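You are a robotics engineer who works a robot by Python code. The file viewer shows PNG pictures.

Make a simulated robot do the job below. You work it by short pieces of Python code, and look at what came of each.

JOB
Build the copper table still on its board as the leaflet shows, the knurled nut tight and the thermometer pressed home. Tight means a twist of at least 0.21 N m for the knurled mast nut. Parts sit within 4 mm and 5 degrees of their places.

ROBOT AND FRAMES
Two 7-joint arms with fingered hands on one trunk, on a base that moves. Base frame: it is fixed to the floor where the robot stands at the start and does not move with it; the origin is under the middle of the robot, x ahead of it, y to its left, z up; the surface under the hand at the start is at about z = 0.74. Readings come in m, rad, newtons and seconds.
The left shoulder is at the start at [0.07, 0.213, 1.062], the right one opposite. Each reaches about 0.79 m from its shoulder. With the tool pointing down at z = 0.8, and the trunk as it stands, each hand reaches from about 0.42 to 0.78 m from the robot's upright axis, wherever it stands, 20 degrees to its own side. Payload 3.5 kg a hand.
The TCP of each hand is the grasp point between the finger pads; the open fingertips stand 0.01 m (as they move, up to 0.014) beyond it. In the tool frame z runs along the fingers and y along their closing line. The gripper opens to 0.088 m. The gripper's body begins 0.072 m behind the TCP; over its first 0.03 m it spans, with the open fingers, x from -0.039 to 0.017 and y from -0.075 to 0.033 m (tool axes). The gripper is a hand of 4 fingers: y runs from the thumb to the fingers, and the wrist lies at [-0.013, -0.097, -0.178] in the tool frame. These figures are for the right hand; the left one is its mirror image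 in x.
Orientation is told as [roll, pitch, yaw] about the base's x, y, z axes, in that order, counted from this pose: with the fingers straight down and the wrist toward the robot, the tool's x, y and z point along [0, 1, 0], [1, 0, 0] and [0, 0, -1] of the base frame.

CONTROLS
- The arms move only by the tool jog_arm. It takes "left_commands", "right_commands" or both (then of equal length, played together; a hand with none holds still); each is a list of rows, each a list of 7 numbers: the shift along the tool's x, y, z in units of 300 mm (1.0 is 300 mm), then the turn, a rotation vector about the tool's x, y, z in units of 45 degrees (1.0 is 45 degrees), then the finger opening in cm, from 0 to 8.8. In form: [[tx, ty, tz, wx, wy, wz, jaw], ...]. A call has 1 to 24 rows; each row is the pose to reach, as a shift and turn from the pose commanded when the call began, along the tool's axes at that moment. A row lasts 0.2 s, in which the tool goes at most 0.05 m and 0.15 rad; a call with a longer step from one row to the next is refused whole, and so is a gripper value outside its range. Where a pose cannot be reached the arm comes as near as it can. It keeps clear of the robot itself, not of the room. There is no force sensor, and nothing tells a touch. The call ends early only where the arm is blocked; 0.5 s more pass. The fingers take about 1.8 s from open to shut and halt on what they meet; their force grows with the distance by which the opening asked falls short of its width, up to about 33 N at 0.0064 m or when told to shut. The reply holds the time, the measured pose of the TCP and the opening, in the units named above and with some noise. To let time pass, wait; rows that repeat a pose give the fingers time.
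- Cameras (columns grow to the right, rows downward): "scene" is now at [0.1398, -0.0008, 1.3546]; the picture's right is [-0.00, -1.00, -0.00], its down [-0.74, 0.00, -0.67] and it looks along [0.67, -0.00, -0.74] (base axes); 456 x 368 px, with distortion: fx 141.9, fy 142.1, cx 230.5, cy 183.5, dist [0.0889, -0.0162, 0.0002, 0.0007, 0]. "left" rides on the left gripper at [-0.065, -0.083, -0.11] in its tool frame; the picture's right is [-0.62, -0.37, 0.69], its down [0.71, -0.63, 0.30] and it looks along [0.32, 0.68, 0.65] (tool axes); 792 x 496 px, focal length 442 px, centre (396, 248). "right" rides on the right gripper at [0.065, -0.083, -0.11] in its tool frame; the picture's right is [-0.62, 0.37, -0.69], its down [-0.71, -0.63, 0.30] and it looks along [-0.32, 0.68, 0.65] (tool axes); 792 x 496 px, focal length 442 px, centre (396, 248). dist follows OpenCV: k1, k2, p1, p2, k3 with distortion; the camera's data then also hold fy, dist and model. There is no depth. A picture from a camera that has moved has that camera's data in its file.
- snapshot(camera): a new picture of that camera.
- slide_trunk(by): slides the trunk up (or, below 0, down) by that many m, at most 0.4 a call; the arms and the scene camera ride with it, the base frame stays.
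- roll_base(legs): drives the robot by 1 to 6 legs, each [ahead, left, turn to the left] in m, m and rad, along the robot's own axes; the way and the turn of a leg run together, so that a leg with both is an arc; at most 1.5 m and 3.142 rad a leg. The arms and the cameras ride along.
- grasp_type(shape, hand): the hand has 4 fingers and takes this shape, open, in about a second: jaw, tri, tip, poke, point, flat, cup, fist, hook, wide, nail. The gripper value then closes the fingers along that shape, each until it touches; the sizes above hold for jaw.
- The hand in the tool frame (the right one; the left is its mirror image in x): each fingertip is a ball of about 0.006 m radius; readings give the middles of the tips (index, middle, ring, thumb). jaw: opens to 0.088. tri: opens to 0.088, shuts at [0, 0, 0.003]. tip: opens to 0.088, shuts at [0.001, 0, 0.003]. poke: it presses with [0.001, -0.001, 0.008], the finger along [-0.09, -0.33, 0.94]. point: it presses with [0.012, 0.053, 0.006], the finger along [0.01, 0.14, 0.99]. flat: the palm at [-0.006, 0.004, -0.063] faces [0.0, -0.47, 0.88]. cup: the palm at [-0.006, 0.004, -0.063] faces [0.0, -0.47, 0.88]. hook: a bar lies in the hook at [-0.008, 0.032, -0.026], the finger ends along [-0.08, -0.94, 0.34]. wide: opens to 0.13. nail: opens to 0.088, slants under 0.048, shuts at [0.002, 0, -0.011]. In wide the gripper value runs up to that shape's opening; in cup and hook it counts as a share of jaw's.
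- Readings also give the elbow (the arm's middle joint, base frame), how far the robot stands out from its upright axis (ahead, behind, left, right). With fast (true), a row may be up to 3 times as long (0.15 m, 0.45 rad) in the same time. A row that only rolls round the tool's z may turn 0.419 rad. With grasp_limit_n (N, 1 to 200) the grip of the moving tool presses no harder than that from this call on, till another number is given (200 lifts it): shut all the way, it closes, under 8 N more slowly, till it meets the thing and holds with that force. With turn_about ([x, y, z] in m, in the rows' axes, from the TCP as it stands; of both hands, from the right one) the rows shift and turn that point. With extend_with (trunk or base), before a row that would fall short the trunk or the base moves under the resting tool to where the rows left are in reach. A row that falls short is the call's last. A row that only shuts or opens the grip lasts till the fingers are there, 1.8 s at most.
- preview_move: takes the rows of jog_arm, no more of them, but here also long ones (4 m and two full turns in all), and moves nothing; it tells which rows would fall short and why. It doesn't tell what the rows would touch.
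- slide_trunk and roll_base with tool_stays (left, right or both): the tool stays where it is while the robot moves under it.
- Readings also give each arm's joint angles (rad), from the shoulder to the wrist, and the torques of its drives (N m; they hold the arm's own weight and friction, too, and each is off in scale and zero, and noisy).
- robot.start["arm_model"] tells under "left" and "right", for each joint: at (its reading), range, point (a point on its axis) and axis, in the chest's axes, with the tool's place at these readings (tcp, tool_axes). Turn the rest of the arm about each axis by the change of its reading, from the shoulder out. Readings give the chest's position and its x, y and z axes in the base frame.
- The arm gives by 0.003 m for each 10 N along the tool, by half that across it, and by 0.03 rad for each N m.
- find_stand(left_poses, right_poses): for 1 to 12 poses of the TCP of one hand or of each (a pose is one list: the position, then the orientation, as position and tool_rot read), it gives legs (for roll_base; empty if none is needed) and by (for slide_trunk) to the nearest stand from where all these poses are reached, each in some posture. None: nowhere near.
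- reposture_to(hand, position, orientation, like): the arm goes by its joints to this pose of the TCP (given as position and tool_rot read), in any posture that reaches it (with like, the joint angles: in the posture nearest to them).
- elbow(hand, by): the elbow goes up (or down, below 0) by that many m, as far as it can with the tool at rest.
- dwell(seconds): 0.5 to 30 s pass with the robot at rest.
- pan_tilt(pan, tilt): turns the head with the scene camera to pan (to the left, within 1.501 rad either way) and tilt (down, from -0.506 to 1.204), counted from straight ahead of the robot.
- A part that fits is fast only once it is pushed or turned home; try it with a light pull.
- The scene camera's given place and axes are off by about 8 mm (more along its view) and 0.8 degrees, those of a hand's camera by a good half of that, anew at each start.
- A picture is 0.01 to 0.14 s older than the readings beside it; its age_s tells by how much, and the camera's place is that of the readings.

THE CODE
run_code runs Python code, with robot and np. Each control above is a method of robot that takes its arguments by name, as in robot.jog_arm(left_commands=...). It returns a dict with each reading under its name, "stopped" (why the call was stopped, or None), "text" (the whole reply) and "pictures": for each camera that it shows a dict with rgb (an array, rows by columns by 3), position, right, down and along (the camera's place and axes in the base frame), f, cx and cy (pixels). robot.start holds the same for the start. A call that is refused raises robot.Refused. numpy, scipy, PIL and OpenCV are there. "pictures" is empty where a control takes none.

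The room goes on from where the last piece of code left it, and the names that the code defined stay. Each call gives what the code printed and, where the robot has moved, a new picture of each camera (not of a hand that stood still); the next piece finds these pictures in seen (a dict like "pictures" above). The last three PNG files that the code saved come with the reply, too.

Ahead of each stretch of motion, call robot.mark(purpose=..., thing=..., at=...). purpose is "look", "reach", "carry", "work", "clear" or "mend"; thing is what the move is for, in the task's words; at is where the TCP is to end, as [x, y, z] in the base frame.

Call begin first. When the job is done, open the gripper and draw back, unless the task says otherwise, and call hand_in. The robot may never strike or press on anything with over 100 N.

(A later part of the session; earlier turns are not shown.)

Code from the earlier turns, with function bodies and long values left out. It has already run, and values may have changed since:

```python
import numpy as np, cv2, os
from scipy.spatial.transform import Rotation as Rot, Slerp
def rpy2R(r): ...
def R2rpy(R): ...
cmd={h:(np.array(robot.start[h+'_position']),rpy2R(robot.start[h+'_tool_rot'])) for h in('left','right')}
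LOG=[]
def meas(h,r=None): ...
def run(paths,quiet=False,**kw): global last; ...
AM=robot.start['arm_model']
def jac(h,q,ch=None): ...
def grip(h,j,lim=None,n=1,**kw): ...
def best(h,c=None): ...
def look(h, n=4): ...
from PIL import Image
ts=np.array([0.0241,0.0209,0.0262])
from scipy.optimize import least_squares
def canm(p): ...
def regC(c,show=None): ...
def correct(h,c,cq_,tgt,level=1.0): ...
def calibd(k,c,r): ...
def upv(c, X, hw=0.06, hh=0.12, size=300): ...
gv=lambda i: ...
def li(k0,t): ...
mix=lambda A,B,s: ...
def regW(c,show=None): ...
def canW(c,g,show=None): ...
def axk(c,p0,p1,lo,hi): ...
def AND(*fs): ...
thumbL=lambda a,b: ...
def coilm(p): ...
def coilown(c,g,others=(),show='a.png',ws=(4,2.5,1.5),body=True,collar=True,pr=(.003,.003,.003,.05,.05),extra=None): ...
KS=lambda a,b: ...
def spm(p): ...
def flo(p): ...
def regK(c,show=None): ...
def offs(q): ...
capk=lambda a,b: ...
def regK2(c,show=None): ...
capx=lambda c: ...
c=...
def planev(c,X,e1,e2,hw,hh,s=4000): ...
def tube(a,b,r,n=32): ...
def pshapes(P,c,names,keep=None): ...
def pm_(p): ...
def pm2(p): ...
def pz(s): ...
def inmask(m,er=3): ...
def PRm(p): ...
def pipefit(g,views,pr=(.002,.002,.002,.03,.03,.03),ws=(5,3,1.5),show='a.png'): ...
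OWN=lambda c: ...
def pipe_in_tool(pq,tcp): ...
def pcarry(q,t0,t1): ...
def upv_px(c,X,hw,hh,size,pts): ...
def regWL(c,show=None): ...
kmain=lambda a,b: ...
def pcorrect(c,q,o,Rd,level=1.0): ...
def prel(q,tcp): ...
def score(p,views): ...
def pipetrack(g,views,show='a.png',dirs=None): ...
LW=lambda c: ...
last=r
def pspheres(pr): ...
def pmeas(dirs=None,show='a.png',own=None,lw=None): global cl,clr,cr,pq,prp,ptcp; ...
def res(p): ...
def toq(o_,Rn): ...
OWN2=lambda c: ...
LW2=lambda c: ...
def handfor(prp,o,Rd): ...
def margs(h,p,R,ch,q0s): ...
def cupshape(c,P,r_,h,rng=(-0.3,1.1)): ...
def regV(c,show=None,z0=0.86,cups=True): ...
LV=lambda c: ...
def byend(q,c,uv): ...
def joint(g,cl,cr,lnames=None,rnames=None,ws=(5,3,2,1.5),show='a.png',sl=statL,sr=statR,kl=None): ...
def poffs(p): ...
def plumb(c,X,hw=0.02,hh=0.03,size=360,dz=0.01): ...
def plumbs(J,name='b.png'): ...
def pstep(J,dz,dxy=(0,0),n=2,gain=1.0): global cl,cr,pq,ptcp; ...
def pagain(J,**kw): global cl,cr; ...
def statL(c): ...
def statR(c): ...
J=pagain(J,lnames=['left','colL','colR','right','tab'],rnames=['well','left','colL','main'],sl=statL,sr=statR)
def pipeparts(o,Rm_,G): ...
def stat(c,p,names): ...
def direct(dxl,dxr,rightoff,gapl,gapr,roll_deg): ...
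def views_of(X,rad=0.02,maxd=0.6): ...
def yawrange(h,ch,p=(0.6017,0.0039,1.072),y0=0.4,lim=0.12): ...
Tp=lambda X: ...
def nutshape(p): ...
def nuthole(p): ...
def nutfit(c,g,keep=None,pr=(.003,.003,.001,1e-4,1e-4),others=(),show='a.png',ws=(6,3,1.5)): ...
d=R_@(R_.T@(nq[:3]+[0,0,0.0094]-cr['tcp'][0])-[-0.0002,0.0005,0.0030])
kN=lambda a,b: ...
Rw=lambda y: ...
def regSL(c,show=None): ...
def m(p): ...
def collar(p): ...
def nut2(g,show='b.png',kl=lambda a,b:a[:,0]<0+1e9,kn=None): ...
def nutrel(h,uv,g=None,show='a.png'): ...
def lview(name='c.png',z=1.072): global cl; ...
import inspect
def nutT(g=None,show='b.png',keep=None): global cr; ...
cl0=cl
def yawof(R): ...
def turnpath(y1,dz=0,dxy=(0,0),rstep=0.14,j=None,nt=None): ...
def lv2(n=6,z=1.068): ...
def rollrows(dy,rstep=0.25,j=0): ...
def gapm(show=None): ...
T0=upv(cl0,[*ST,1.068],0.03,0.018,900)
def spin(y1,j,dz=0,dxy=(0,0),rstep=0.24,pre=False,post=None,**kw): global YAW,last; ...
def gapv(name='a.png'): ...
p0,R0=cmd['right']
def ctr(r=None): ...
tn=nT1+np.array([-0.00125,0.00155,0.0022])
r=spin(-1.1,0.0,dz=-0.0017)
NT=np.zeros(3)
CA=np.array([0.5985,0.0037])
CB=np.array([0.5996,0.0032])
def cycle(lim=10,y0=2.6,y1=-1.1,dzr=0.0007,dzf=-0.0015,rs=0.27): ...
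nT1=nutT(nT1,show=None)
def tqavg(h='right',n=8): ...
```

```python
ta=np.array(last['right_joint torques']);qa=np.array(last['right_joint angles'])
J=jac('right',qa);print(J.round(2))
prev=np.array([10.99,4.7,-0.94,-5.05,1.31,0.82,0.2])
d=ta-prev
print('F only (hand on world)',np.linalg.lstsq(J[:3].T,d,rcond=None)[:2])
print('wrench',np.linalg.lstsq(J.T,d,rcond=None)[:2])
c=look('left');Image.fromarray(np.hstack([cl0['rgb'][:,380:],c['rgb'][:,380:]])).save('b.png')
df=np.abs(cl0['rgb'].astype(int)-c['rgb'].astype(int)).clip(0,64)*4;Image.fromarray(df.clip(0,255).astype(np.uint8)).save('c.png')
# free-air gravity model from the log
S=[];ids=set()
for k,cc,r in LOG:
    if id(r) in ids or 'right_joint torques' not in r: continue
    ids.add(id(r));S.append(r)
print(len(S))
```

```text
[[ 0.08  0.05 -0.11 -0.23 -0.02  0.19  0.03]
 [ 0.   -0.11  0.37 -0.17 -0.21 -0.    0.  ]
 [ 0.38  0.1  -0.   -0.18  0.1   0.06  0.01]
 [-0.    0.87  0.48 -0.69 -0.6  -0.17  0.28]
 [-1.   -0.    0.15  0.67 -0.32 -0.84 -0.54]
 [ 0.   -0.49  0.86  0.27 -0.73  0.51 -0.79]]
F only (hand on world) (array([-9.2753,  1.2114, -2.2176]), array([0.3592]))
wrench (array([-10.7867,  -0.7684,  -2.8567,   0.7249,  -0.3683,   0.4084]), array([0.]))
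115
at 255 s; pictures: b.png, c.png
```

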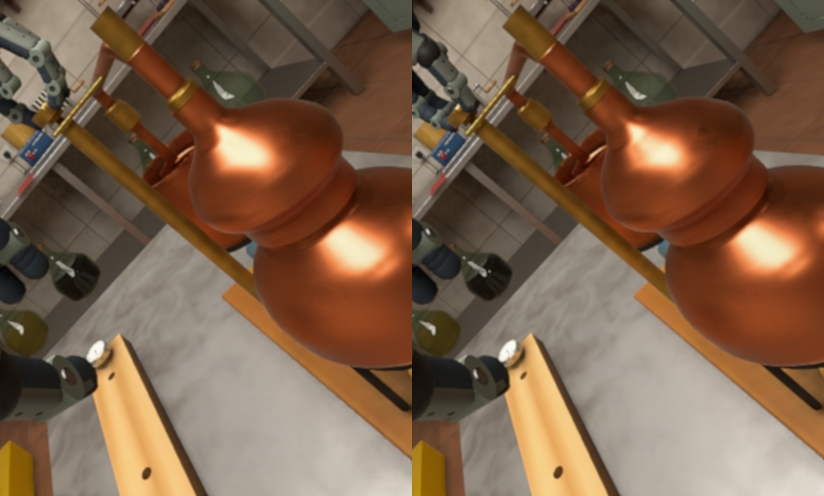

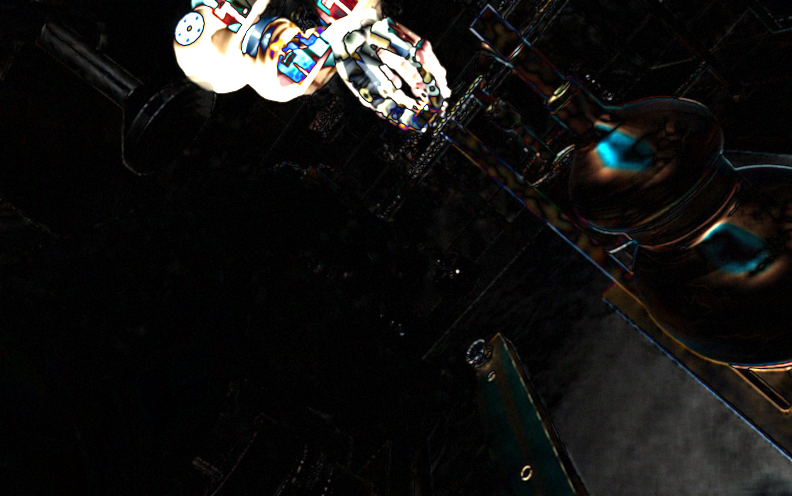

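```python
for r in S[-9:]: print(r['t'],r['robot x, y, heading'],r['chest position'],r['right_position'],r['right_tool_rot'][2],r['right_joint torques'])
def linkR(h,q):
    m=AM[h];R=np.eye(3);out=[]
    for i in range(7):
        a=np.array(m['axis'][i]);a=a/np.linalg.norm(a);ax=R@a;R=R@Rot.from_rotvec(a*(q[i]-m['at'][i])).as_matrix();out.append((ax,R.copy()))
    return out
def greg(h,q):
    L=linkR(h,q);Y=np.zeros((7,21));g=np.array([0,0,9.81])
    for i in range(7):
        for k in range(i,7):
            for c in range(3): Y[i,3*k+c]=L[i][0]@np.cross(L[k][1][:,c],g)
    return Y
Qs=np.array([r['right_joint angles'] for r in S]);Ts=np.array([r['right_joint torques'] for r in S]);tt=np.array([r['t'] for r in S])
Ys=np.array([greg('right',q) for q in Qs])
use=tt<229
def resid(x):
    return ((Ys@x[:21])*(1+x[21:28])+x[28:35]-Ts)
o=least_squares(lambda x:np.r_[(resid(x)[use]/np.array([.5,.5,.4,.4,.2,.2,.05])).ravel(),x[21:28]/0.05,x[28:]/0.5,x[:21]/10],np.zeros(35),loss='soft_l1');GX=o.x
E=-resid(GX);print('scale',GX[21:28].round(3),'zero',GX[28:].round(2));print('mad',np.median(np.abs(E[use]),0).round(3))
def wrench(r=None):
    r=r or last;q=np.array(r['right_joint angles']);e=(np.array(r['right_joint torques'])-GX[28:])/(1+GX[21:28])-greg('right',q)@GX[:21]
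    J=jac('right',q);s=np.array([.6,.6,.5,.5,.25,.25,.06]);A=np.vstack([J.T/s[:,None],np.diag([1/20]*3+[1/.15,1/.15,1/.4])]);w=np.linalg.lstsq(A,np.r_[e/s,np.zeros(6)],rcond=None)[0]
    return e.round(2),w[:3].round(1),w[3:].round(2)
for r in S[-14:]: print(r['t'],r['right_tool_rot'][2],*wrench(r))
```

```text
226.9 [0.1467, 0.1029, -0.004] [0.1526, 0.1082, 1.1643] [0.6001, 0.0013, 1.0827] 2.403 [14.49, -0.79, 2.74, -4.44, -0.62, -0.32, 0.04]
228.2 [0.1467, 0.1029, -0.004] [0.1521, 0.1073, 1.1639] [0.5997, 0.0029, 1.08] 2.401 [14.52, -1.51, 3.61, -3.7, -0.69, -0.23, 0.06]
230.3 [0.1467, 0.103, -0.004] [0.1511, 0.1072, 1.1625] [0.5989, 0.0043, 1.0798] 1.5 [12.42, -3.38, 4.63, -4.51, -1.21, 0.24, -0.02]
232.8 [0.1467, 0.103, -0.004] [0.1516, 0.1063, 1.1634] [0.6003, 0.0069, 1.0799] 0.299 [10.23, -1.15, 2.89, -6.32, 0.3, 1.2, 0.06]
235.3 [0.1467, 0.103, -0.004] [0.1514, 0.1085, 1.1624] [0.602, 0.005, 1.0802] -0.905 [10.46, 4.04, 0.03, -4.27, 1.54, 0.14, 0.07]
240.2 [0.1467, 0.103, -0.004] [0.152, 0.1072, 1.1629] [0.5987, 0.0048, 1.0777] 2.604 [14.59, 0.29, 2.62, -4.74, -0.36, -0.26, 0.1]
241.8 [0.1467, 0.1029, -0.004] [0.1525, 0.107, 1.1629] [0.6006, 0.0032, 1.0787] 2.6 [14.65, -0.59, 2.83, -4.54, -0.53, -0.61, 0.09]
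245.7 [0.1467, 0.103, -0.004] [0.1515, 0.1086, 1.1628] [0.6017, 0.0048, 1.0789] -1.098 [10.99, 4.7, -0.94, -5.05, 1.31, 0.82, 0.2]
255.1 [0.1468, 0.1029, -0.004] [0.1529, 0.1087, 1.1616] [0.601, 0.004, 1.0776] -1.099 [9.38, 4.37, 0.58, -2.56, 0.72, -1.02, -0.08]
scale [ 0.019 -0.032 -0.058  0.063  0.028 -0.026 -0.   ] zero [ 0.02  0.1  -0.71 -0.24  0.1   0.01  0.02]
mad [0.274 0.316 0.103 0.148 0.051 0.055 0.013]
217.1 0.755 [-0.53  0.36 -0.14 -0.07 -0.03 -0.07 -0.02] [-0.2 -0.2 -0.4] [ 0.03 -0.02  0.02]
217.9 0.755 [ 0.21 -0.15  0.06  0.21 -0.03  0.11  0.01] [ 0.3  0.3 -0.2] [-0.02 -0.   -0.02]
220.5 0.755 [ 0.01 -0.01 -0.01 -0.03 -0.05 -0.08  0.  ] [-0.2  0.   0.3] [0.01 0.   0.01]
225.2 2.402 [-0.2   0.3   0.01 -0.09 -0.23  0.08 -0.02] [ 0.4  0.3 -0.1] [0.03 0.01 0.  ]
226.0 2.402 [-0.21  0.42  0.11 -0.08 -0.22  0.06 -0.02] [0.3 0.3 0. ] [0.04 0.01 0.  ]
226.9 2.403 [-0.11 -0.28 -0.09  0.1  -0.2   0.06 -0.01] [-0.   0.6 -0.4] [-0.    0.    0.01]
228.2 2.401 [-0.11 -1.08  0.84  0.79 -0.26  0.15  0.01] [-1.3  3.4 -0.9] [-0.02 -0.02 -0.04]
230.3 1.5 [-0.   -0.69  0.27 -0.46 -0.33  0.31 -0.07] [ 1.8  2.  -0.6] [-0.02  0.01  0.05]
232.8 0.299 [-0.16  0.02 -0.39 -1.49  0.63  0.77  0.01] [ 4.7 -0.9 -0.8] [-0.03  0.   -0.07]
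235.3 -0.905 [-0.61 -0.1  -0.94  0.35  0.79 -0.17  0.02] [-0.2 -2.7 -0.7] [-0.03 -0.   -0.09]
240.2 2.604 [-0.31  0.16  0.32 -0.05 -0.02  0.16  0.05] [ 0.1  1.  -0.3] [ 0.02  0.01 -0.1 ]
241.8 2.6 [-0.28 -0.72  0.54  0.14 -0.19 -0.2   0.04] [-1.3  1.7  0.2] [-0.03  0.02 -0.02]
245.7 -1.098 [-0.32 -0.16 -1.45 -0.37  0.52  0.57  0.15] [ 3.6 -2.6 -1.3] [-0.04 -0.01 -0.08]
255.1 -1.099 [-1.76 -0.53  0.19  1.96 -0.07 -1.32 -0.13] [-5.4 -0.8 -3.5] [ 0.   -0.   -0.08]
at 255 s; pictures: none, as the robot has not moved
```

```python
cycle(dzr=0.0002,dzf=-0.0010);print(wrench())
T=gapv();nT1=nutT(nT1,show=None)
```

```text
t 261.2 stopped None
right [0.6007, 0.0047, 1.0769] [0.0, -0.004, 2.598] w 0.0203 err mm [ 2.2  1.  -0.3] q [2.384, 0.222, 0.492, 1.433, -0.075, -1.506, -2.175] tq [15.81, 0.0, 2.45, -4.63, -0.54, -0.24, 0.02]
[[0.007, 0.0151, 0.0032], [-0.0076, 0.0144, 0.0027], [-0.0208, -0.006, -0.0501], [0.0, -0.0177, 0.0017]]
(array([ 0.0004, -0.0006]), np.float64(0.017059063524944126))
t 264.6 stopped None
right [0.6009, 0.0045, 1.0758] [0.001, -0.002, -1.105] w 0.0187 err mm [ 1.3  1.3 -0.4] q [2.623, -0.143, 0.831, 1.815, 1.267, -0.625, 1.009] tq [9.97, 4.23, 0.73, -2.95, 0.91, -1.08, -0.1]
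[[0.0074, 0.0145, 0.0037], [-0.0082, 0.0158, 0.0023], [-0.0207, -0.0023, -0.0547], [0.0002, -0.0172, 0.0032]]
(array([-0.0017, -0.0001]), np.float64(0.017194868876707178))
(array([-1.29, -0.63,  0.29,  1.57,  0.12, -1.37, -0.15]), array([-6.1, -0.6, -1.7]), array([-0.01,  0.01, -0.08]))
[ 46.  46.  44.  43.  41.  39.  37.  34.  33.  31.  29.  27.  25.  24.  22.  23.  28.  35.  42.  47.  52.  60.  77. 103. 128. 143. 143. 128. 104.  80.  65.
  60.  59.  57.  54.]
fit [ 0.6005  0.0053  1.0675 -0.     -0.    ] sd mm [0.09 0.12 0.15 0.1  0.1 ] med [(51, 0.11), (26, 0.52)]
nut in tool [ 0.8 -1.2  8.8] world [0.6005 0.0053 1.0675]
at 265 s; pictures: scene, a.png
```

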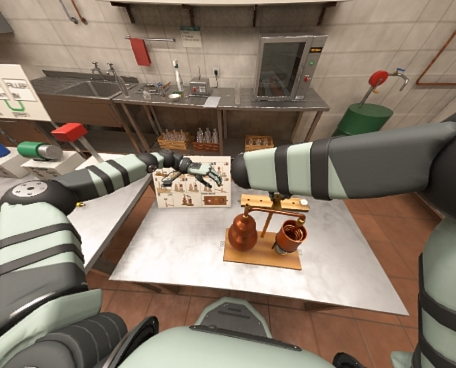

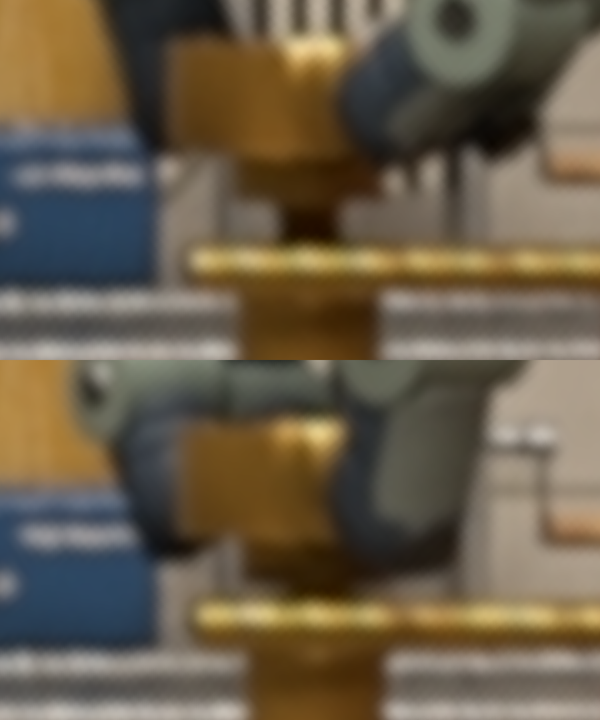

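```python
CB=np.array([0.6004,0.0032])
spin(2.6,3.8,dz=0.0006,dxy=CA-cmd['right'][0][:2],pre=True,post=0.0,rstep=0.27,grasp_limit_n=10);print(ctr(),wrench())
Ta=gapv(None)
spin(-1.1,0.0,dz=-0.0006,dxy=CB-cmd['right'][0][:2],rstep=0.27);print(ctr(),wrench())
Tb=gapv(None);nT1=nutT(nT1,show=None)
Image.fromarray(np.vstack([T0,Ta,Tb])).resize((600,1080)).save('a.png')
```

```text
t 270.7 stopped None
right [0.5987, 0.0049, 1.0756] [0.001, 0.001, 2.599] w 0.0175 err mm [ 0.2  1.2 -1.2] q [2.389, 0.22, 0.487, 1.44, -0.089, -1.499, -2.166] tq [15.55, 0.35, 2.32, -4.35, -0.48, -0.34, 0.08]
[[0.0075, 0.014, 0.0032], [-0.0077, 0.0153, 0.0042], [-0.0202, -0.0064, -0.0497], [0.0007, -0.0179, 0.0031]]
(array([-0.0014, -0.0008]), np.float64(0.01725709327094137)) (array([ 0.63,  0.26,  0.06,  0.31, -0.13,  0.06,  0.03]), array([-0.5,  0.2,  0.8]), array([ 0.02, -0.03, -0.04]))
[ 36.  36.  37.  37.  37.  36.  34.  31.  28.  25.  22.  20.  19.  17.  16.  18.  24.  36.  51.  64.  73.  77.  81.  95. 117. 141. 157. 157. 141. 114.  87.
  68.  59.  57.  57.]
t 274.1 stopped None
right [0.5992, 0.003, 1.0757] [0.003, -0.005, -1.101] w 0.0183 err mm [-1.2 -0.2 -0.5] q [2.632, -0.143, 0.827, 1.827, 1.257, -0.623, 1.016] tq [10.48, 4.09, 1.06, -4.06, 0.72, -0.65, -0.02]
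[[0.0071, 0.0162, 0.0038], [-0.0077, 0.0153, 0.0042], [-0.0208, -0.0027, -0.0559], [0.0024, -0.0186, 0.0011]]
(array([ 0.0007, -0.0007]), np.float64(0.018027899119871037)) (array([-0.7 , -0.78,  0.68,  0.53, -0.07, -0.93, -0.07]), array([-4.1,  1.1, -0.4]), array([-0.02,  0.01, -0.09]))
[ 47.  45.  44.  42.  41.  39.  38.  35.  34.  32.  30.  28.  26.  23.  21.  19.  17.  17.  19.  24.  34.  46.  62.  84. 108. 130. 142. 141. 126. 103.  81.
  66.  59.  58.  55.]
fit [ 0.599   0.0063  1.0668 -0.     -0.    ] sd mm [0.09 0.12 0.16 0.1  0.1 ] med [(51, 0.17), (25, 0.59)]
nut in tool [ 2.3 -2.1  9.4] world [0.599  0.0063 1.0668]
at 274 s; pictures: scene, a.png
```

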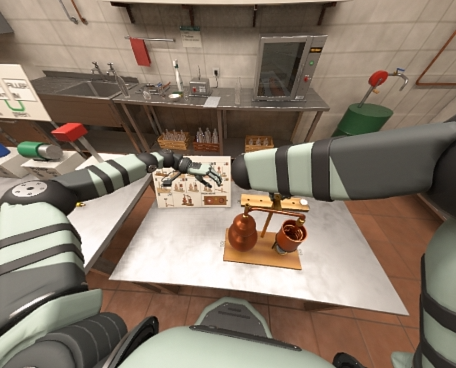

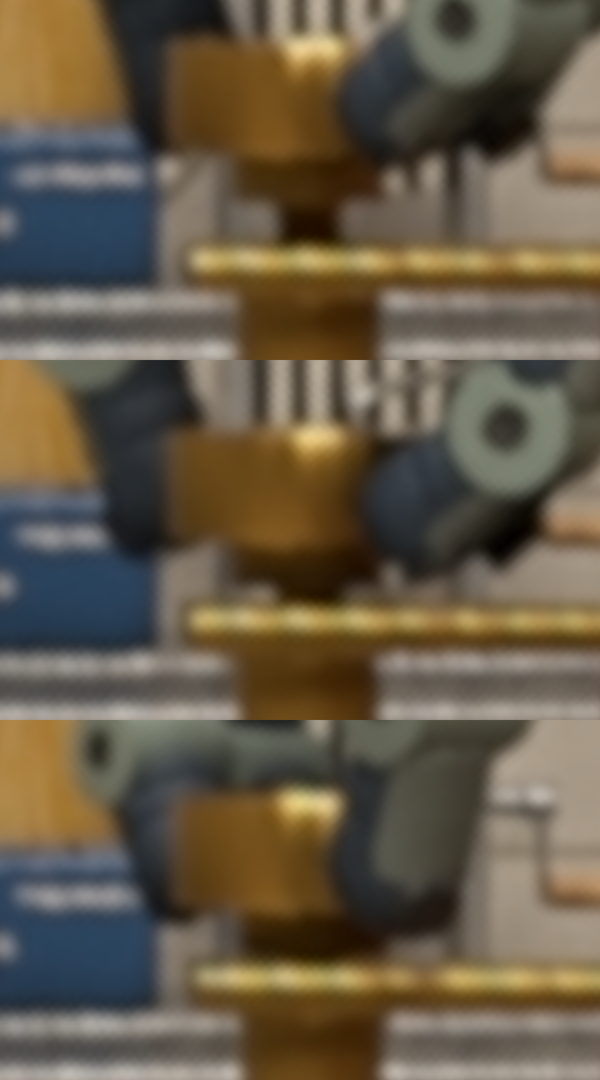

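```python
CA=CA+[0.0014,0.0002];CB=CB+[0.0014,0.0006]
spin(2.6,3.8,dz=0.0006,dxy=CA-cmd['right'][0][:2],pre=True,post=0.0,rstep=0.27,grasp_limit_n=10);print(ctr(),wrench())
Ta=gapv(None);nT1=nutT(nT1,show=None)
spin(-1.1,0.0,dz=-0.0006,dxy=CB-cmd['right'][0][:2],rstep=0.27);print(ctr(),wrench())
Tb=gapv(None);nT1=nutT(nT1,show=None)
Image.fromarray(np.vstack([T0,Ta,Tb])).resize((600,1080)).save('a.png')
```

```text
t 280.1 stopped None
right [0.5981, 0.0041, 1.0762] [0.0, -0.001, 2.597] w 0.0225 err mm [-1.8  0.2 -0.6] q [2.388, 0.225, 0.499, 1.442, -0.037, -1.499, -2.206] tq [14.82, -0.02, 2.27, -5.22, -0.55, -0.27, -0.01]
[[0.0067, 0.0145, 0.004], [-0.007, 0.0143, 0.0025], [-0.0212, -0.0056, -0.047], [0.001, -0.0192, 0.0019]]
(array([ 0.0001, -0.0017]), np.float64(0.017510681701909128)) (array([-0.09, -0.1 , -0.05, -0.52, -0.2 ,  0.14, -0.06]), array([ 1.2,  0.3, -0. ]), array([-0.  ,  0.01,  0.04]))
[ 40.  41.  41.  41.  42.  42.  41.  41.  41.  39.  36.  31.  27.  24.  22.  21.  20.  19.  19.  23.  32.  43.  55.  68.  84. 102. 119. 127. 123. 107.  87.
  71.  62.  59.  59.]
fit [0.603  0.0042 1.0674 0.     0.    ] sd mm [0.15 0.07 0.16 0.1  0.1 ] med [(47, 0.18), (27, 0.41)]
nut in tool [-0.  -3.8  9.6] world [0.603  0.0042 1.0674]
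t 283.6 stopped None
right [0.6017, 0.0038, 1.0762] [0.01, 0.0, -1.1] w 0.02 err mm [-0.1  0.  -0. ] q [2.632, -0.129, 0.833, 1.834, 1.258, -0.616, 1.018] tq [9.95, 5.01, 0.32, -1.64, 1.83, -1.79, -0.24]
[[0.008, 0.0142, 0.0035], [-0.007, 0.0143, 0.0025], [-0.021, -0.0037, -0.0545], [0.0024, -0.0173, 0.0014]]
(array([ 0.0004, -0.0007]), np.float64(0.016723252101930094)) (array([-1.22,  0.3 , -0.18,  2.81,  1.02, -2.1 , -0.29]), array([-10.5,  -3.7,   0. ]), array([ 0.02,  0.02, -0.08]))
[ 43.  41.  38.  36.  34.  32.  31.  30.  31.  31.  30.  27.  24.  22.  20.  19.  18.  18.  18.  21.  33.  57.  88. 121. 145. 155. 148. 128. 102.  78.  63.
  59.  57.  56.  52.]
fit [ 0.6004  0.0049  1.0658 -0.     -0.    ] sd mm [0.09 0.13 0.16 0.1  0.1 ] med [(51, 0.14), (27, 0.47)]
nut in tool [ 0.8 -2.5 10.8] world [0.6004 0.0049 1.0658]
at 284 s; pictures: scene, a.png
```

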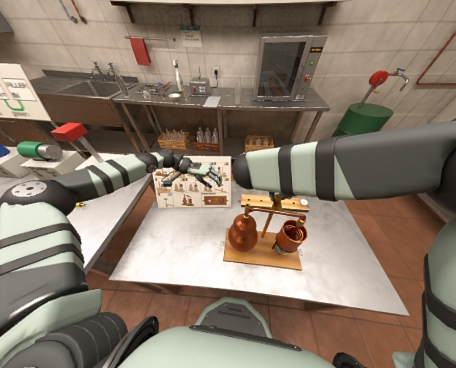

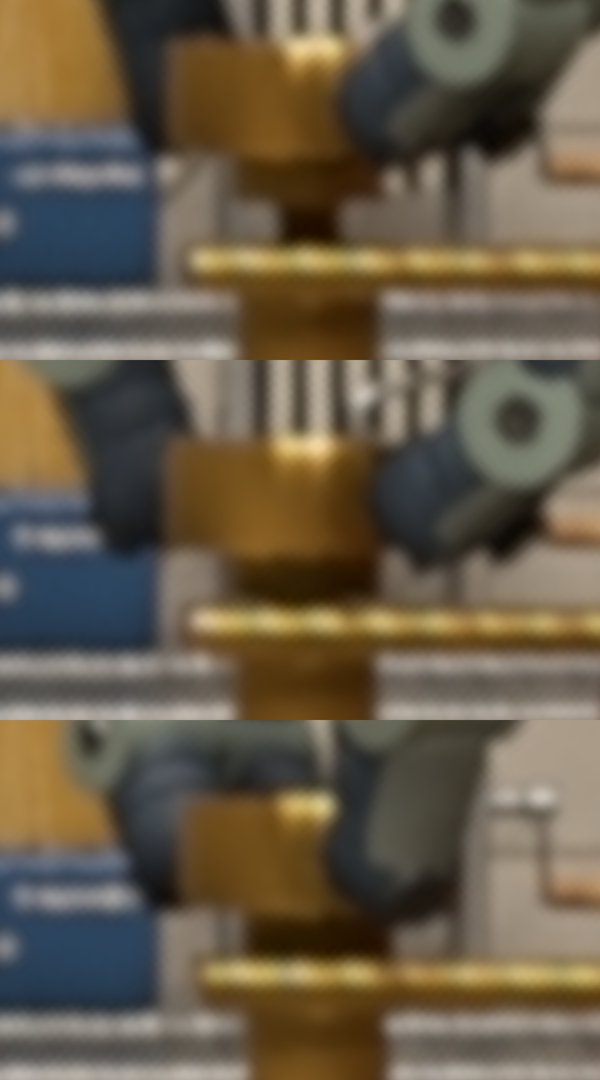

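```python
CA=CA+[0.0025,0.0]
spin(2.6,3.8,dz=0.0002,dxy=CA-cmd['right'][0][:2],pre=True,rstep=0.27);print(wrench())
Ta=gapv(None);nT1=nutT(nT1)
Image.fromarray(np.vstack([T0,Ta])).save('a.png')
```

```text
t 288.5 stopped None
right [0.5972, 0.0023, 1.0776] [-0.004, 0.0, 2.6] w 0.0388 err mm [-5.2 -1.6  1.2] q [2.395, 0.229, 0.494, 1.45, -0.054, -1.499, -2.196] tq [14.52, 0.51, 2.5, -4.58, -0.37, -0.23, 0.1]
[[0.0065, 0.0249, 0.0031], [-0.0075, 0.0251, 0.0034], [-0.0209, -0.007, -0.0476], [0.0003, -0.0255, 0.0025]]
(array([-0.31,  0.49,  0.2 ,  0.08, -0.02,  0.18,  0.05]), array([ 0.1,  0.6, -0.4]), array([ 0.04,  0.  , -0.1 ]))
[ 46.  46.  46.  46.  46.  46.  47.  47.  48.  47.  46.  44.  40.  35.  30.  26.  24.  22.  20.  19.  18.  20.  28.  46.  74. 104. 129. 142. 138. 121.  98.
  77.  65.  60.  60.]
fit [ 0.6005  0.0005  1.0676 -0.     -0.    ] sd mm [0.23 0.1  0.25 0.1  0.1 ] med [(45, 0.75), (21, 1.01)]
nut in tool [ 2.1 -2.6  9.3] world [0.6005 0.0005 1.0676]
at 288 s; pictures: scene, right, b.png, a.png
```

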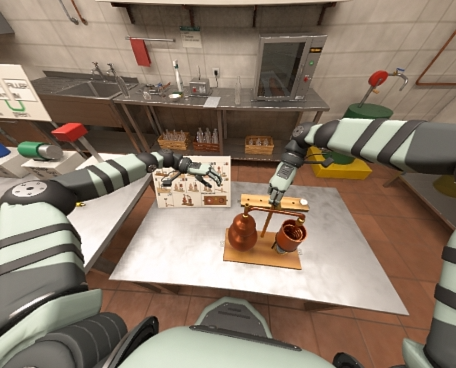

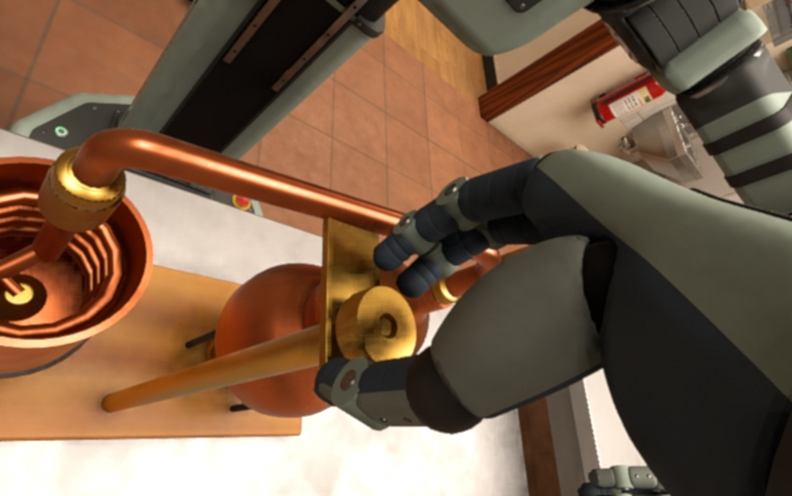

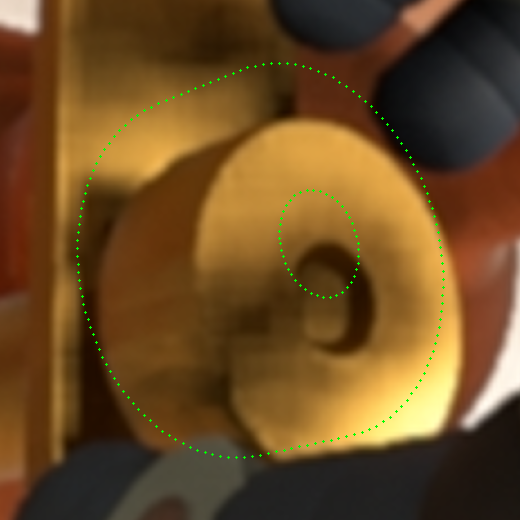

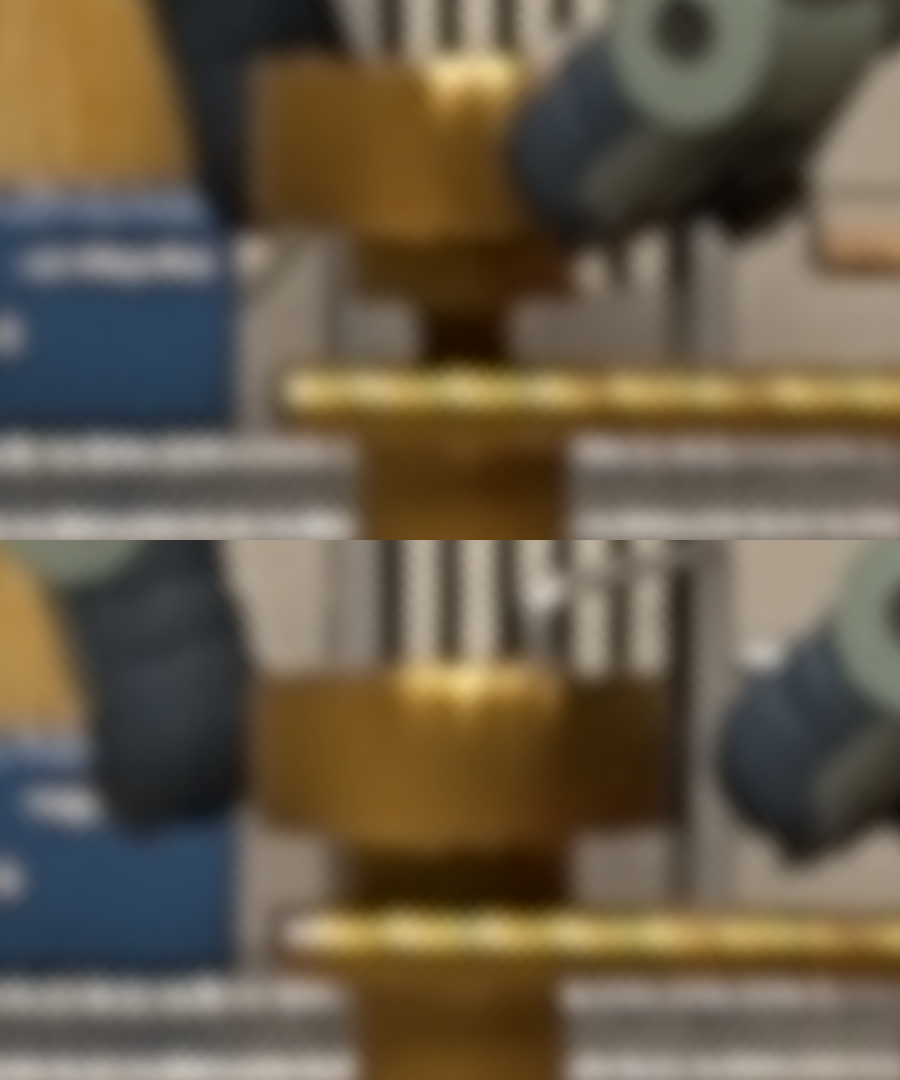

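```python
nT1=nutT(np.array([-0.002,-0.0045,0.0115]),keep=lambda a,b:(a[:,1]<345))
print(best('right'),cmd['right'][0])
tn=nT1+np.array([-0.00125,0.00155,0.0022]);print('true nut in tool',tn,'world shift',cmd['right'][1]@np.r_[tn[:2],0])
g0=T0.astype(float).mean(2);g1=Ta.astype(float).mean(2)
for nm,g in (('T0',g0),('now',g1)):
    print(nm,'top',g[30:180:5,365:385].mean(1).round())
    print(nm,'tab',g[330:450:5,640:860].mean(1).round())
```

```text
fit [0.6017 0.0047 1.067  0.     0.    ] sd mm [0.14 0.06 0.15 0.1  0.1 ] med [(66, 0.17), (27, 0.53)]
nut in tool [-1.9 -4.3 10. ] world [0.6017 0.0047 1.067 ]
(array([0.5977, 0.0022, 1.077 ]), array([[ 0.135 , -0.9908,  0.0007],
       [-0.9908, -0.135 ,  0.0013],
       [-0.0012, -0.0008, -1.    ]])) [0.6024 0.0039 1.0764]
true nut in tool [-0.0031 -0.0027  0.0122] world shift [-0.0041  0.0009  0.    ]
T0 top [98. 97. 95. 95. 94. 93. 92. 90. 87. 84. 81. 78. 76. 75. 74. 74. 74. 73. 73. 73. 73. 73. 72. 72. 72. 72. 72. 72. 72. 72.]
T0 tab [119. 118. 118. 117. 115. 112. 108. 106. 107. 114. 125. 136. 141. 138. 125. 107.  88.  72.  64.  66.  75.  89. 104. 117.]
now top [100. 101. 101. 102. 102. 102. 102. 101. 101. 101. 101. 101. 101. 101. 101. 100.  99.  98.  97.  95.  92.  89.  85.  82.  80.  78.  77.  75.  76.  76.]
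now tab [114. 117. 120. 121. 120. 118. 114. 111. 110. 113. 123. 134. 143. 144. 135. 119.  99.  80.  67.  64.  70.  83. 100. 116.]
at 288 s; pictures: b.png
```

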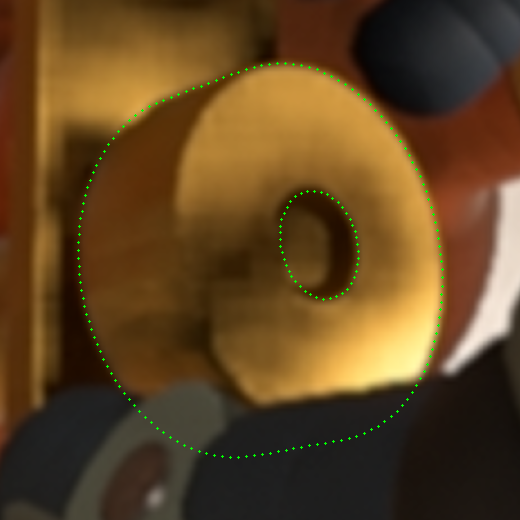

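```python
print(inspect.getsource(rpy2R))
import dis,types
mine={'R0','p0','S','E','J','o','p','T','T0','T1','L0','L1','L2','L3','g','g0','g1','ta','qa','d','c','df','Qs','Ts','tt','Ys','use','ids','prev','tn','NT','CA','CB','nT','t','r','f','n','y','k','cc','nm','Ta','Tb','cr','cl'}
def gl_(co):
    s={i.argval for i in dis.get_instructions(co) if i.opname=='LOAD_GLOBAL'}
    for k in co.co_consts:
        if isinstance(k,types.CodeType): s|=gl_(k)
    return s
for k_,v_ in list(globals().items()):
    if isinstance(v_,types.FunctionType) and v_.__globals__ is globals():
        u_=gl_(v_.__code__)&mine
        if u_: print(k_,u_)
```

```text
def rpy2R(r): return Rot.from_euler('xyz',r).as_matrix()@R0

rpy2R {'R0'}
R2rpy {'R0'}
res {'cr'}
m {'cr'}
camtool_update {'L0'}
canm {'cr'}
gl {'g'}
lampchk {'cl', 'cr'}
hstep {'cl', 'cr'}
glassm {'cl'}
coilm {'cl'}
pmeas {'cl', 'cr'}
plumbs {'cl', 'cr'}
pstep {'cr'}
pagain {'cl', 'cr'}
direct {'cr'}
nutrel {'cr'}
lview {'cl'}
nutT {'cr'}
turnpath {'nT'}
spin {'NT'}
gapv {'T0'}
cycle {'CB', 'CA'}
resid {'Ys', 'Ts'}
at 288 s; pictures: none, as the robot has not moved
```

```python
R0=np.array([[0,1,0],[1,0,0],[0,0,-1.]])
print(R2rpy(meas('right')[1]))
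cmd['right']=(best('right')[0],Rw(2.6));YAW=2.6
sh=Rw(2.6)@np.r_[tn[:2],0];print(sh)
pa_=cmd['right'][0]
r=run({'right':[(pa_+sh*0.7,Rw(2.6),3.5),(pa_+sh,Rw(2.6),3.2),(pa_+sh,Rw(2.6),3.2)]})
nT1=nutT(np.array([0.001,-0.0015,0.010]));print('true',nT1+np.array([-0.00125,0.00155,0.0022]),wrench())
```

```text
[-0.004  0.     2.6  ]
[0.004  0.0013 0.    ]
t 289.2 stopped None
right [0.6001, 0.0047, 1.076] [-0.002, -0.002, 2.598] w 0.032 err mm [-1.5  1.2 -1. ] q [2.384, 0.223, 0.499, 1.431, -0.054, -1.506, -2.192] tq [15.13, -0.24, 2.35, -4.73, -0.46, -0.28, 0.04]
fit [ 0.6023  0.0012  1.0664  0.     -0.    ] sd mm [0.07 0.13 0.15 0.1  0.1 ] med [(50, 0.18), (27, 0.38)]
nut in tool [ 1.2 -2.4 10.2] world [0.6023 0.0012 1.0664]
true [-0.0001 -0.0008  0.0124] (array([ 0.17, -0.34,  0.04, -0.05, -0.11,  0.13, -0.01]), array([ 0.3,  0.7, -0. ]), array([-0.02, -0.01, -0.  ]))
at 289 s; pictures: scene, right, b.png
```

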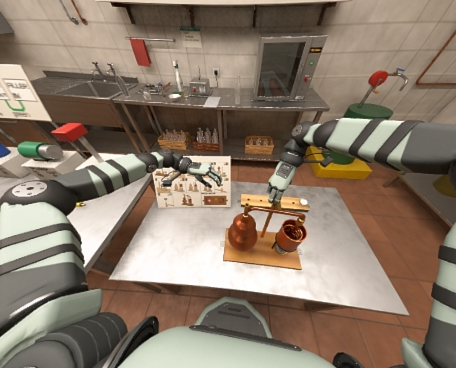

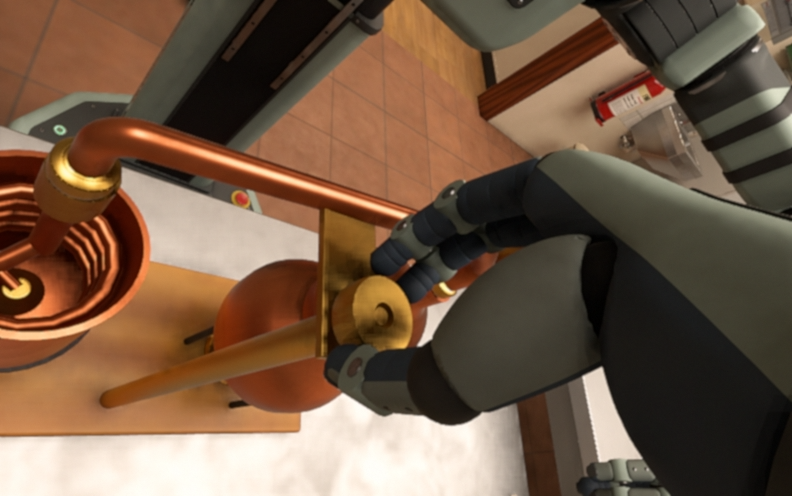

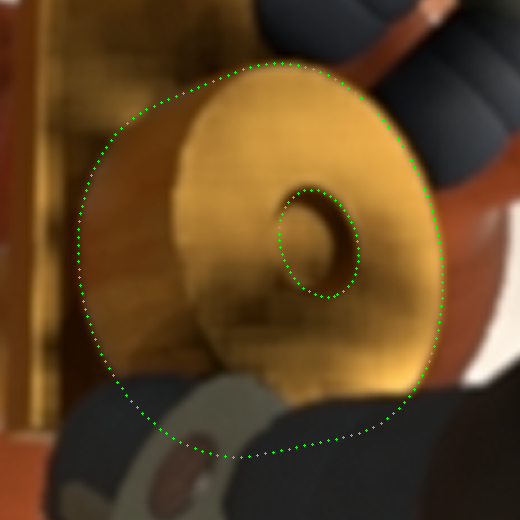

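```python
NT=np.array([0,-0.0006,0])
grip('right',0.0,lim=20);print(ctr(),wrench())
for y1 in (1.7,0.8):
    spin(y1,0.0,dz=-0.0002,rstep=0.2);w_=wrench();print(ctr(),w_)
    if abs(w_[2][2])>0.2: break
Tb=gapv(None);nT1=nutT(nT1)
Image.fromarray(np.vstack([Ta,Tb])).save('a.png')
```

```text
t 290.3 stopped None
right [0.6004, 0.0042, 1.0757] [-0.002, -0.002, 2.598] w 0.0233 err mm [-1.2  0.7 -1.3] q [2.382, 0.223, 0.499, 1.431, -0.054, -1.506, -2.192] tq [15.35, 0.09, 2.66, -4.82, -0.55, -0.28, 0.07]
[[0.0076, 0.0149, 0.0024], [-0.0079, 0.0163, 0.0031], [-0.0208, -0.0056, -0.049], [-0.0006, -0.0163, 0.0026]]
(array([-0.0015,  0.0006]), np.float64(0.016939129450164007)) (array([ 0.37, -0.  ,  0.37, -0.14, -0.2 ,  0.13,  0.02]), array([0.2, 1.1, 0.8]), array([ 0.01, -0.  , -0.05]))
t 291.9 stopped None
right [0.6012, 0.0038, 1.0767] [0.003, 0.0, 1.697] w 0.0204 err mm [-0.9  0.  -0.1] q [2.477, 0.565, 0.675, 1.773, 0.26, -0.904, -1.625] tq [13.34, -1.55, 3.64, -5.02, -0.45, 0.56, -0.01]
[[0.0076, 0.0149, 0.0024], [-0.0079, 0.0163, 0.0031], [-0.0219, -0.0038, -0.0548], [0.001, -0.0165, 0.0025]]
(array([-0.0015,  0.0004]), np.float64(0.017110184305174348)) (array([ 0.3 ,  0.79, -0.46, -0.85,  0.33,  0.71, -0.06]), array([ 2.8, -1.5, -0.3]), array([ 0.  , -0.03, -0.07]))
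t 293.4 stopped None
right [0.6003, 0.0034, 1.076] [0.002, 0.003, 0.8] w 0.0198 err mm [-2.3 -0.2 -0.6] q [2.627, 0.644, 0.749, 2.119, 0.517, -0.25, -0.831] tq [10.77, -2.45, 2.98, -4.71, -0.05, 0.7, 0.0]
[[0.0076, 0.0149, 0.0024], [-0.0079, 0.0163, 0.0031], [-0.0219, -0.0038, -0.0548], [0.0006, -0.0156, 0.002]]
(array([-0.0015,  0.0009]), np.float64(0.016659266129066645)) (array([-0.1 ,  0.19, -1.07, -0.3 ,  0.76,  0.44, -0.05]), array([ 1.7, -2.3, -1.1]), array([-0.01, -0.03, -0.08]))
[ 49.  49.  49.  50.  50.  50.  50.  51.  52.  52.  53.  53.  50.  45.  38.  31.  25.  22.  20.  19.  19.  20.  28.  47.  75. 105. 130. 143. 140. 123.  99.
  77.  64.  60.  59.]
fit [ 0.5994  0.0038  1.0662 -0.     -0.    ] sd mm [0.15 0.05 0.17 0.1  0.1 ] med [(49, 0.22), (26, 0.44)]
nut in tool [ 0.3 -1.  10.8] world [0.5994 0.0038 1.0662]
at 293 s; pictures: scene, right, b.png, a.png
```

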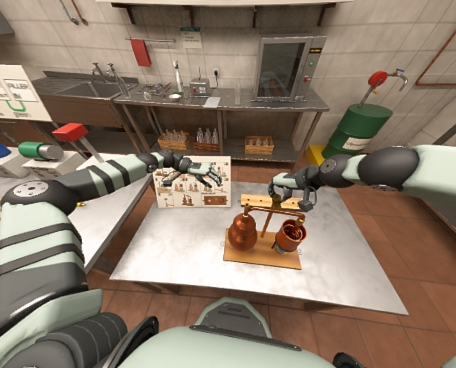

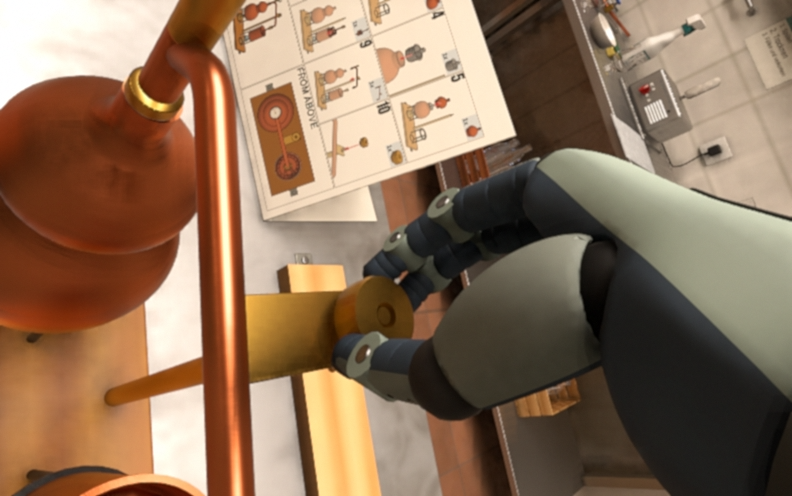

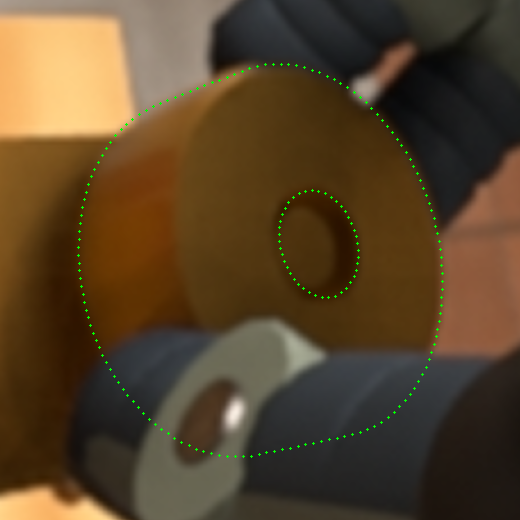

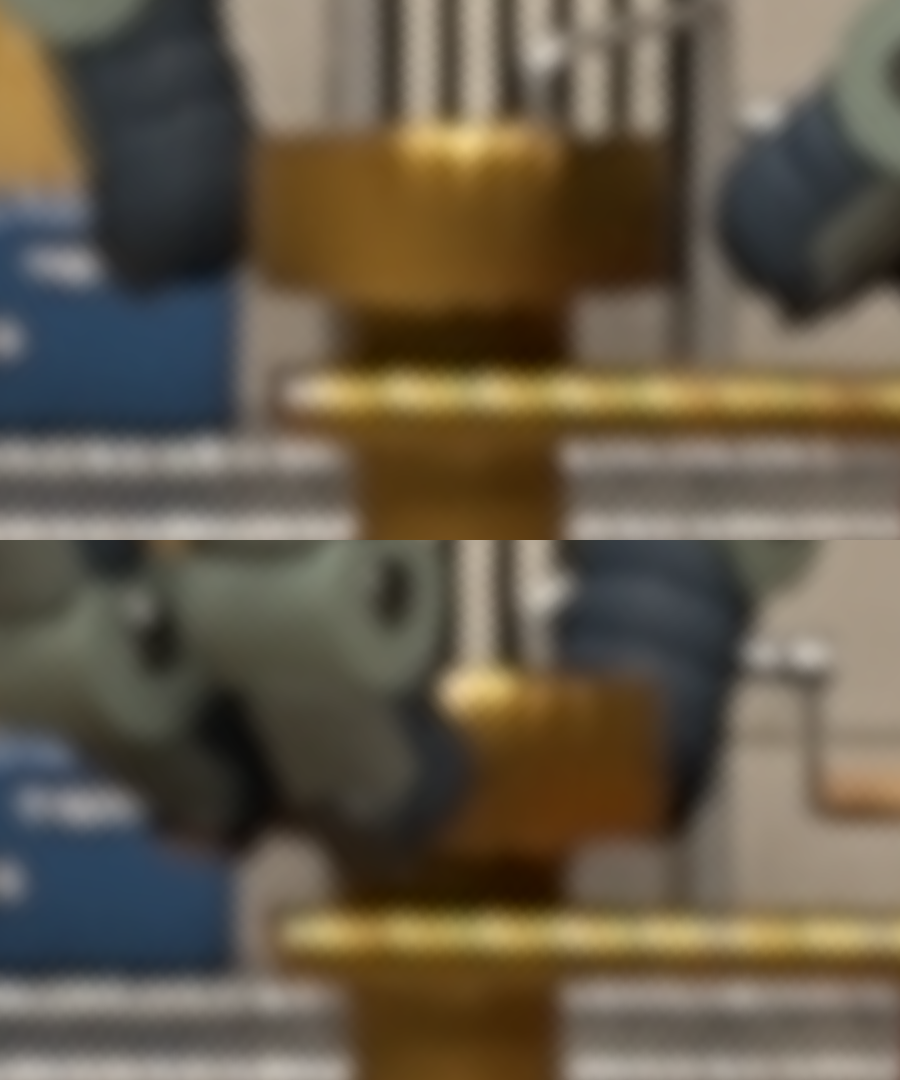

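```python
for y1 in (-0.15,-1.1):
    spin(y1,0.0,dz=-0.0002,rstep=0.2);w_=wrench();print(ctr(),w_)
    if abs(w_[2][2])>0.2: break
Tb=gapv(None);nT1=nutT(nT1)
Image.fromarray(np.vstack([Ta,Tb])).save('a.png')
```

```text
t 295.0 stopped None
right [0.6011, 0.0053, 1.0754] [0.003, -0.004, -0.155] w 0.0193 err mm [-1.6  2.2 -1. ] q [2.704, 0.257, 0.852, 2.178, 0.93, -0.11, 0.326] tq [9.89, 0.99, 0.96, -5.41, 1.34, 0.78, 0.05]
[[0.0076, 0.0144, 0.003], [-0.0069, 0.0151, 0.0036], [-0.0219, -0.0038, -0.0548], [-0.0016, -0.0173, 0.0015]]
(array([-0.0004, -0.0005]), np.float64(0.016876114624450756)) (array([-0.33, -0.12, -1.19, -0.54,  1.07,  0.33, -0.  ]), array([ 3.2, -2.8, -1. ]), array([-0.04, -0.01, -0.08]))
t 296.8 stopped None
right [0.6016, 0.0039, 1.0754] [0.002, -0.001, -1.108] w 0.0193 err mm [-0.8  1.3 -0.8] q [2.632, -0.152, 0.805, 1.812, 1.237, -0.634, 1.012] tq [10.46, 4.96, -1.56, -3.67, 1.9, 0.07, 0.0]
[[0.0087, 0.0135, 0.0027], [-0.007, 0.0153, 0.0017], [-0.0219, -0.0038, -0.0548], [0.0001, -0.017, 0.0023]]
(array([-0.0008, -0.0003]), np.float64(0.01675134842868993)) (array([-0.81,  0.09, -2.  ,  0.94,  1.09, -0.19, -0.05]), array([-0.3, -5.4, -1.4]), array([-0.03,  0.02, -0.02]))
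[ 54.  50.  47.  44.  42.  40.  39.  37.  35.  33.  31.  29.  28.  26.  23.  21.  19.  17.  16.  15.  15.  19.  32.  57.  87. 116. 136. 141. 132. 110.  87.
  70.  61.  60.  59.]
fit [ 0.6017  0.005   1.065   0.     -0.    ] sd mm [0.03 0.17 0.18 0.1  0.1 ] med [(49, 0.25), (25, 0.29)]
nut in tool [ 0.2 -2.1 10.6] world [0.6017 0.005  1.065 ]
at 297 s; pictures: scene, right, b.png, a.png
```

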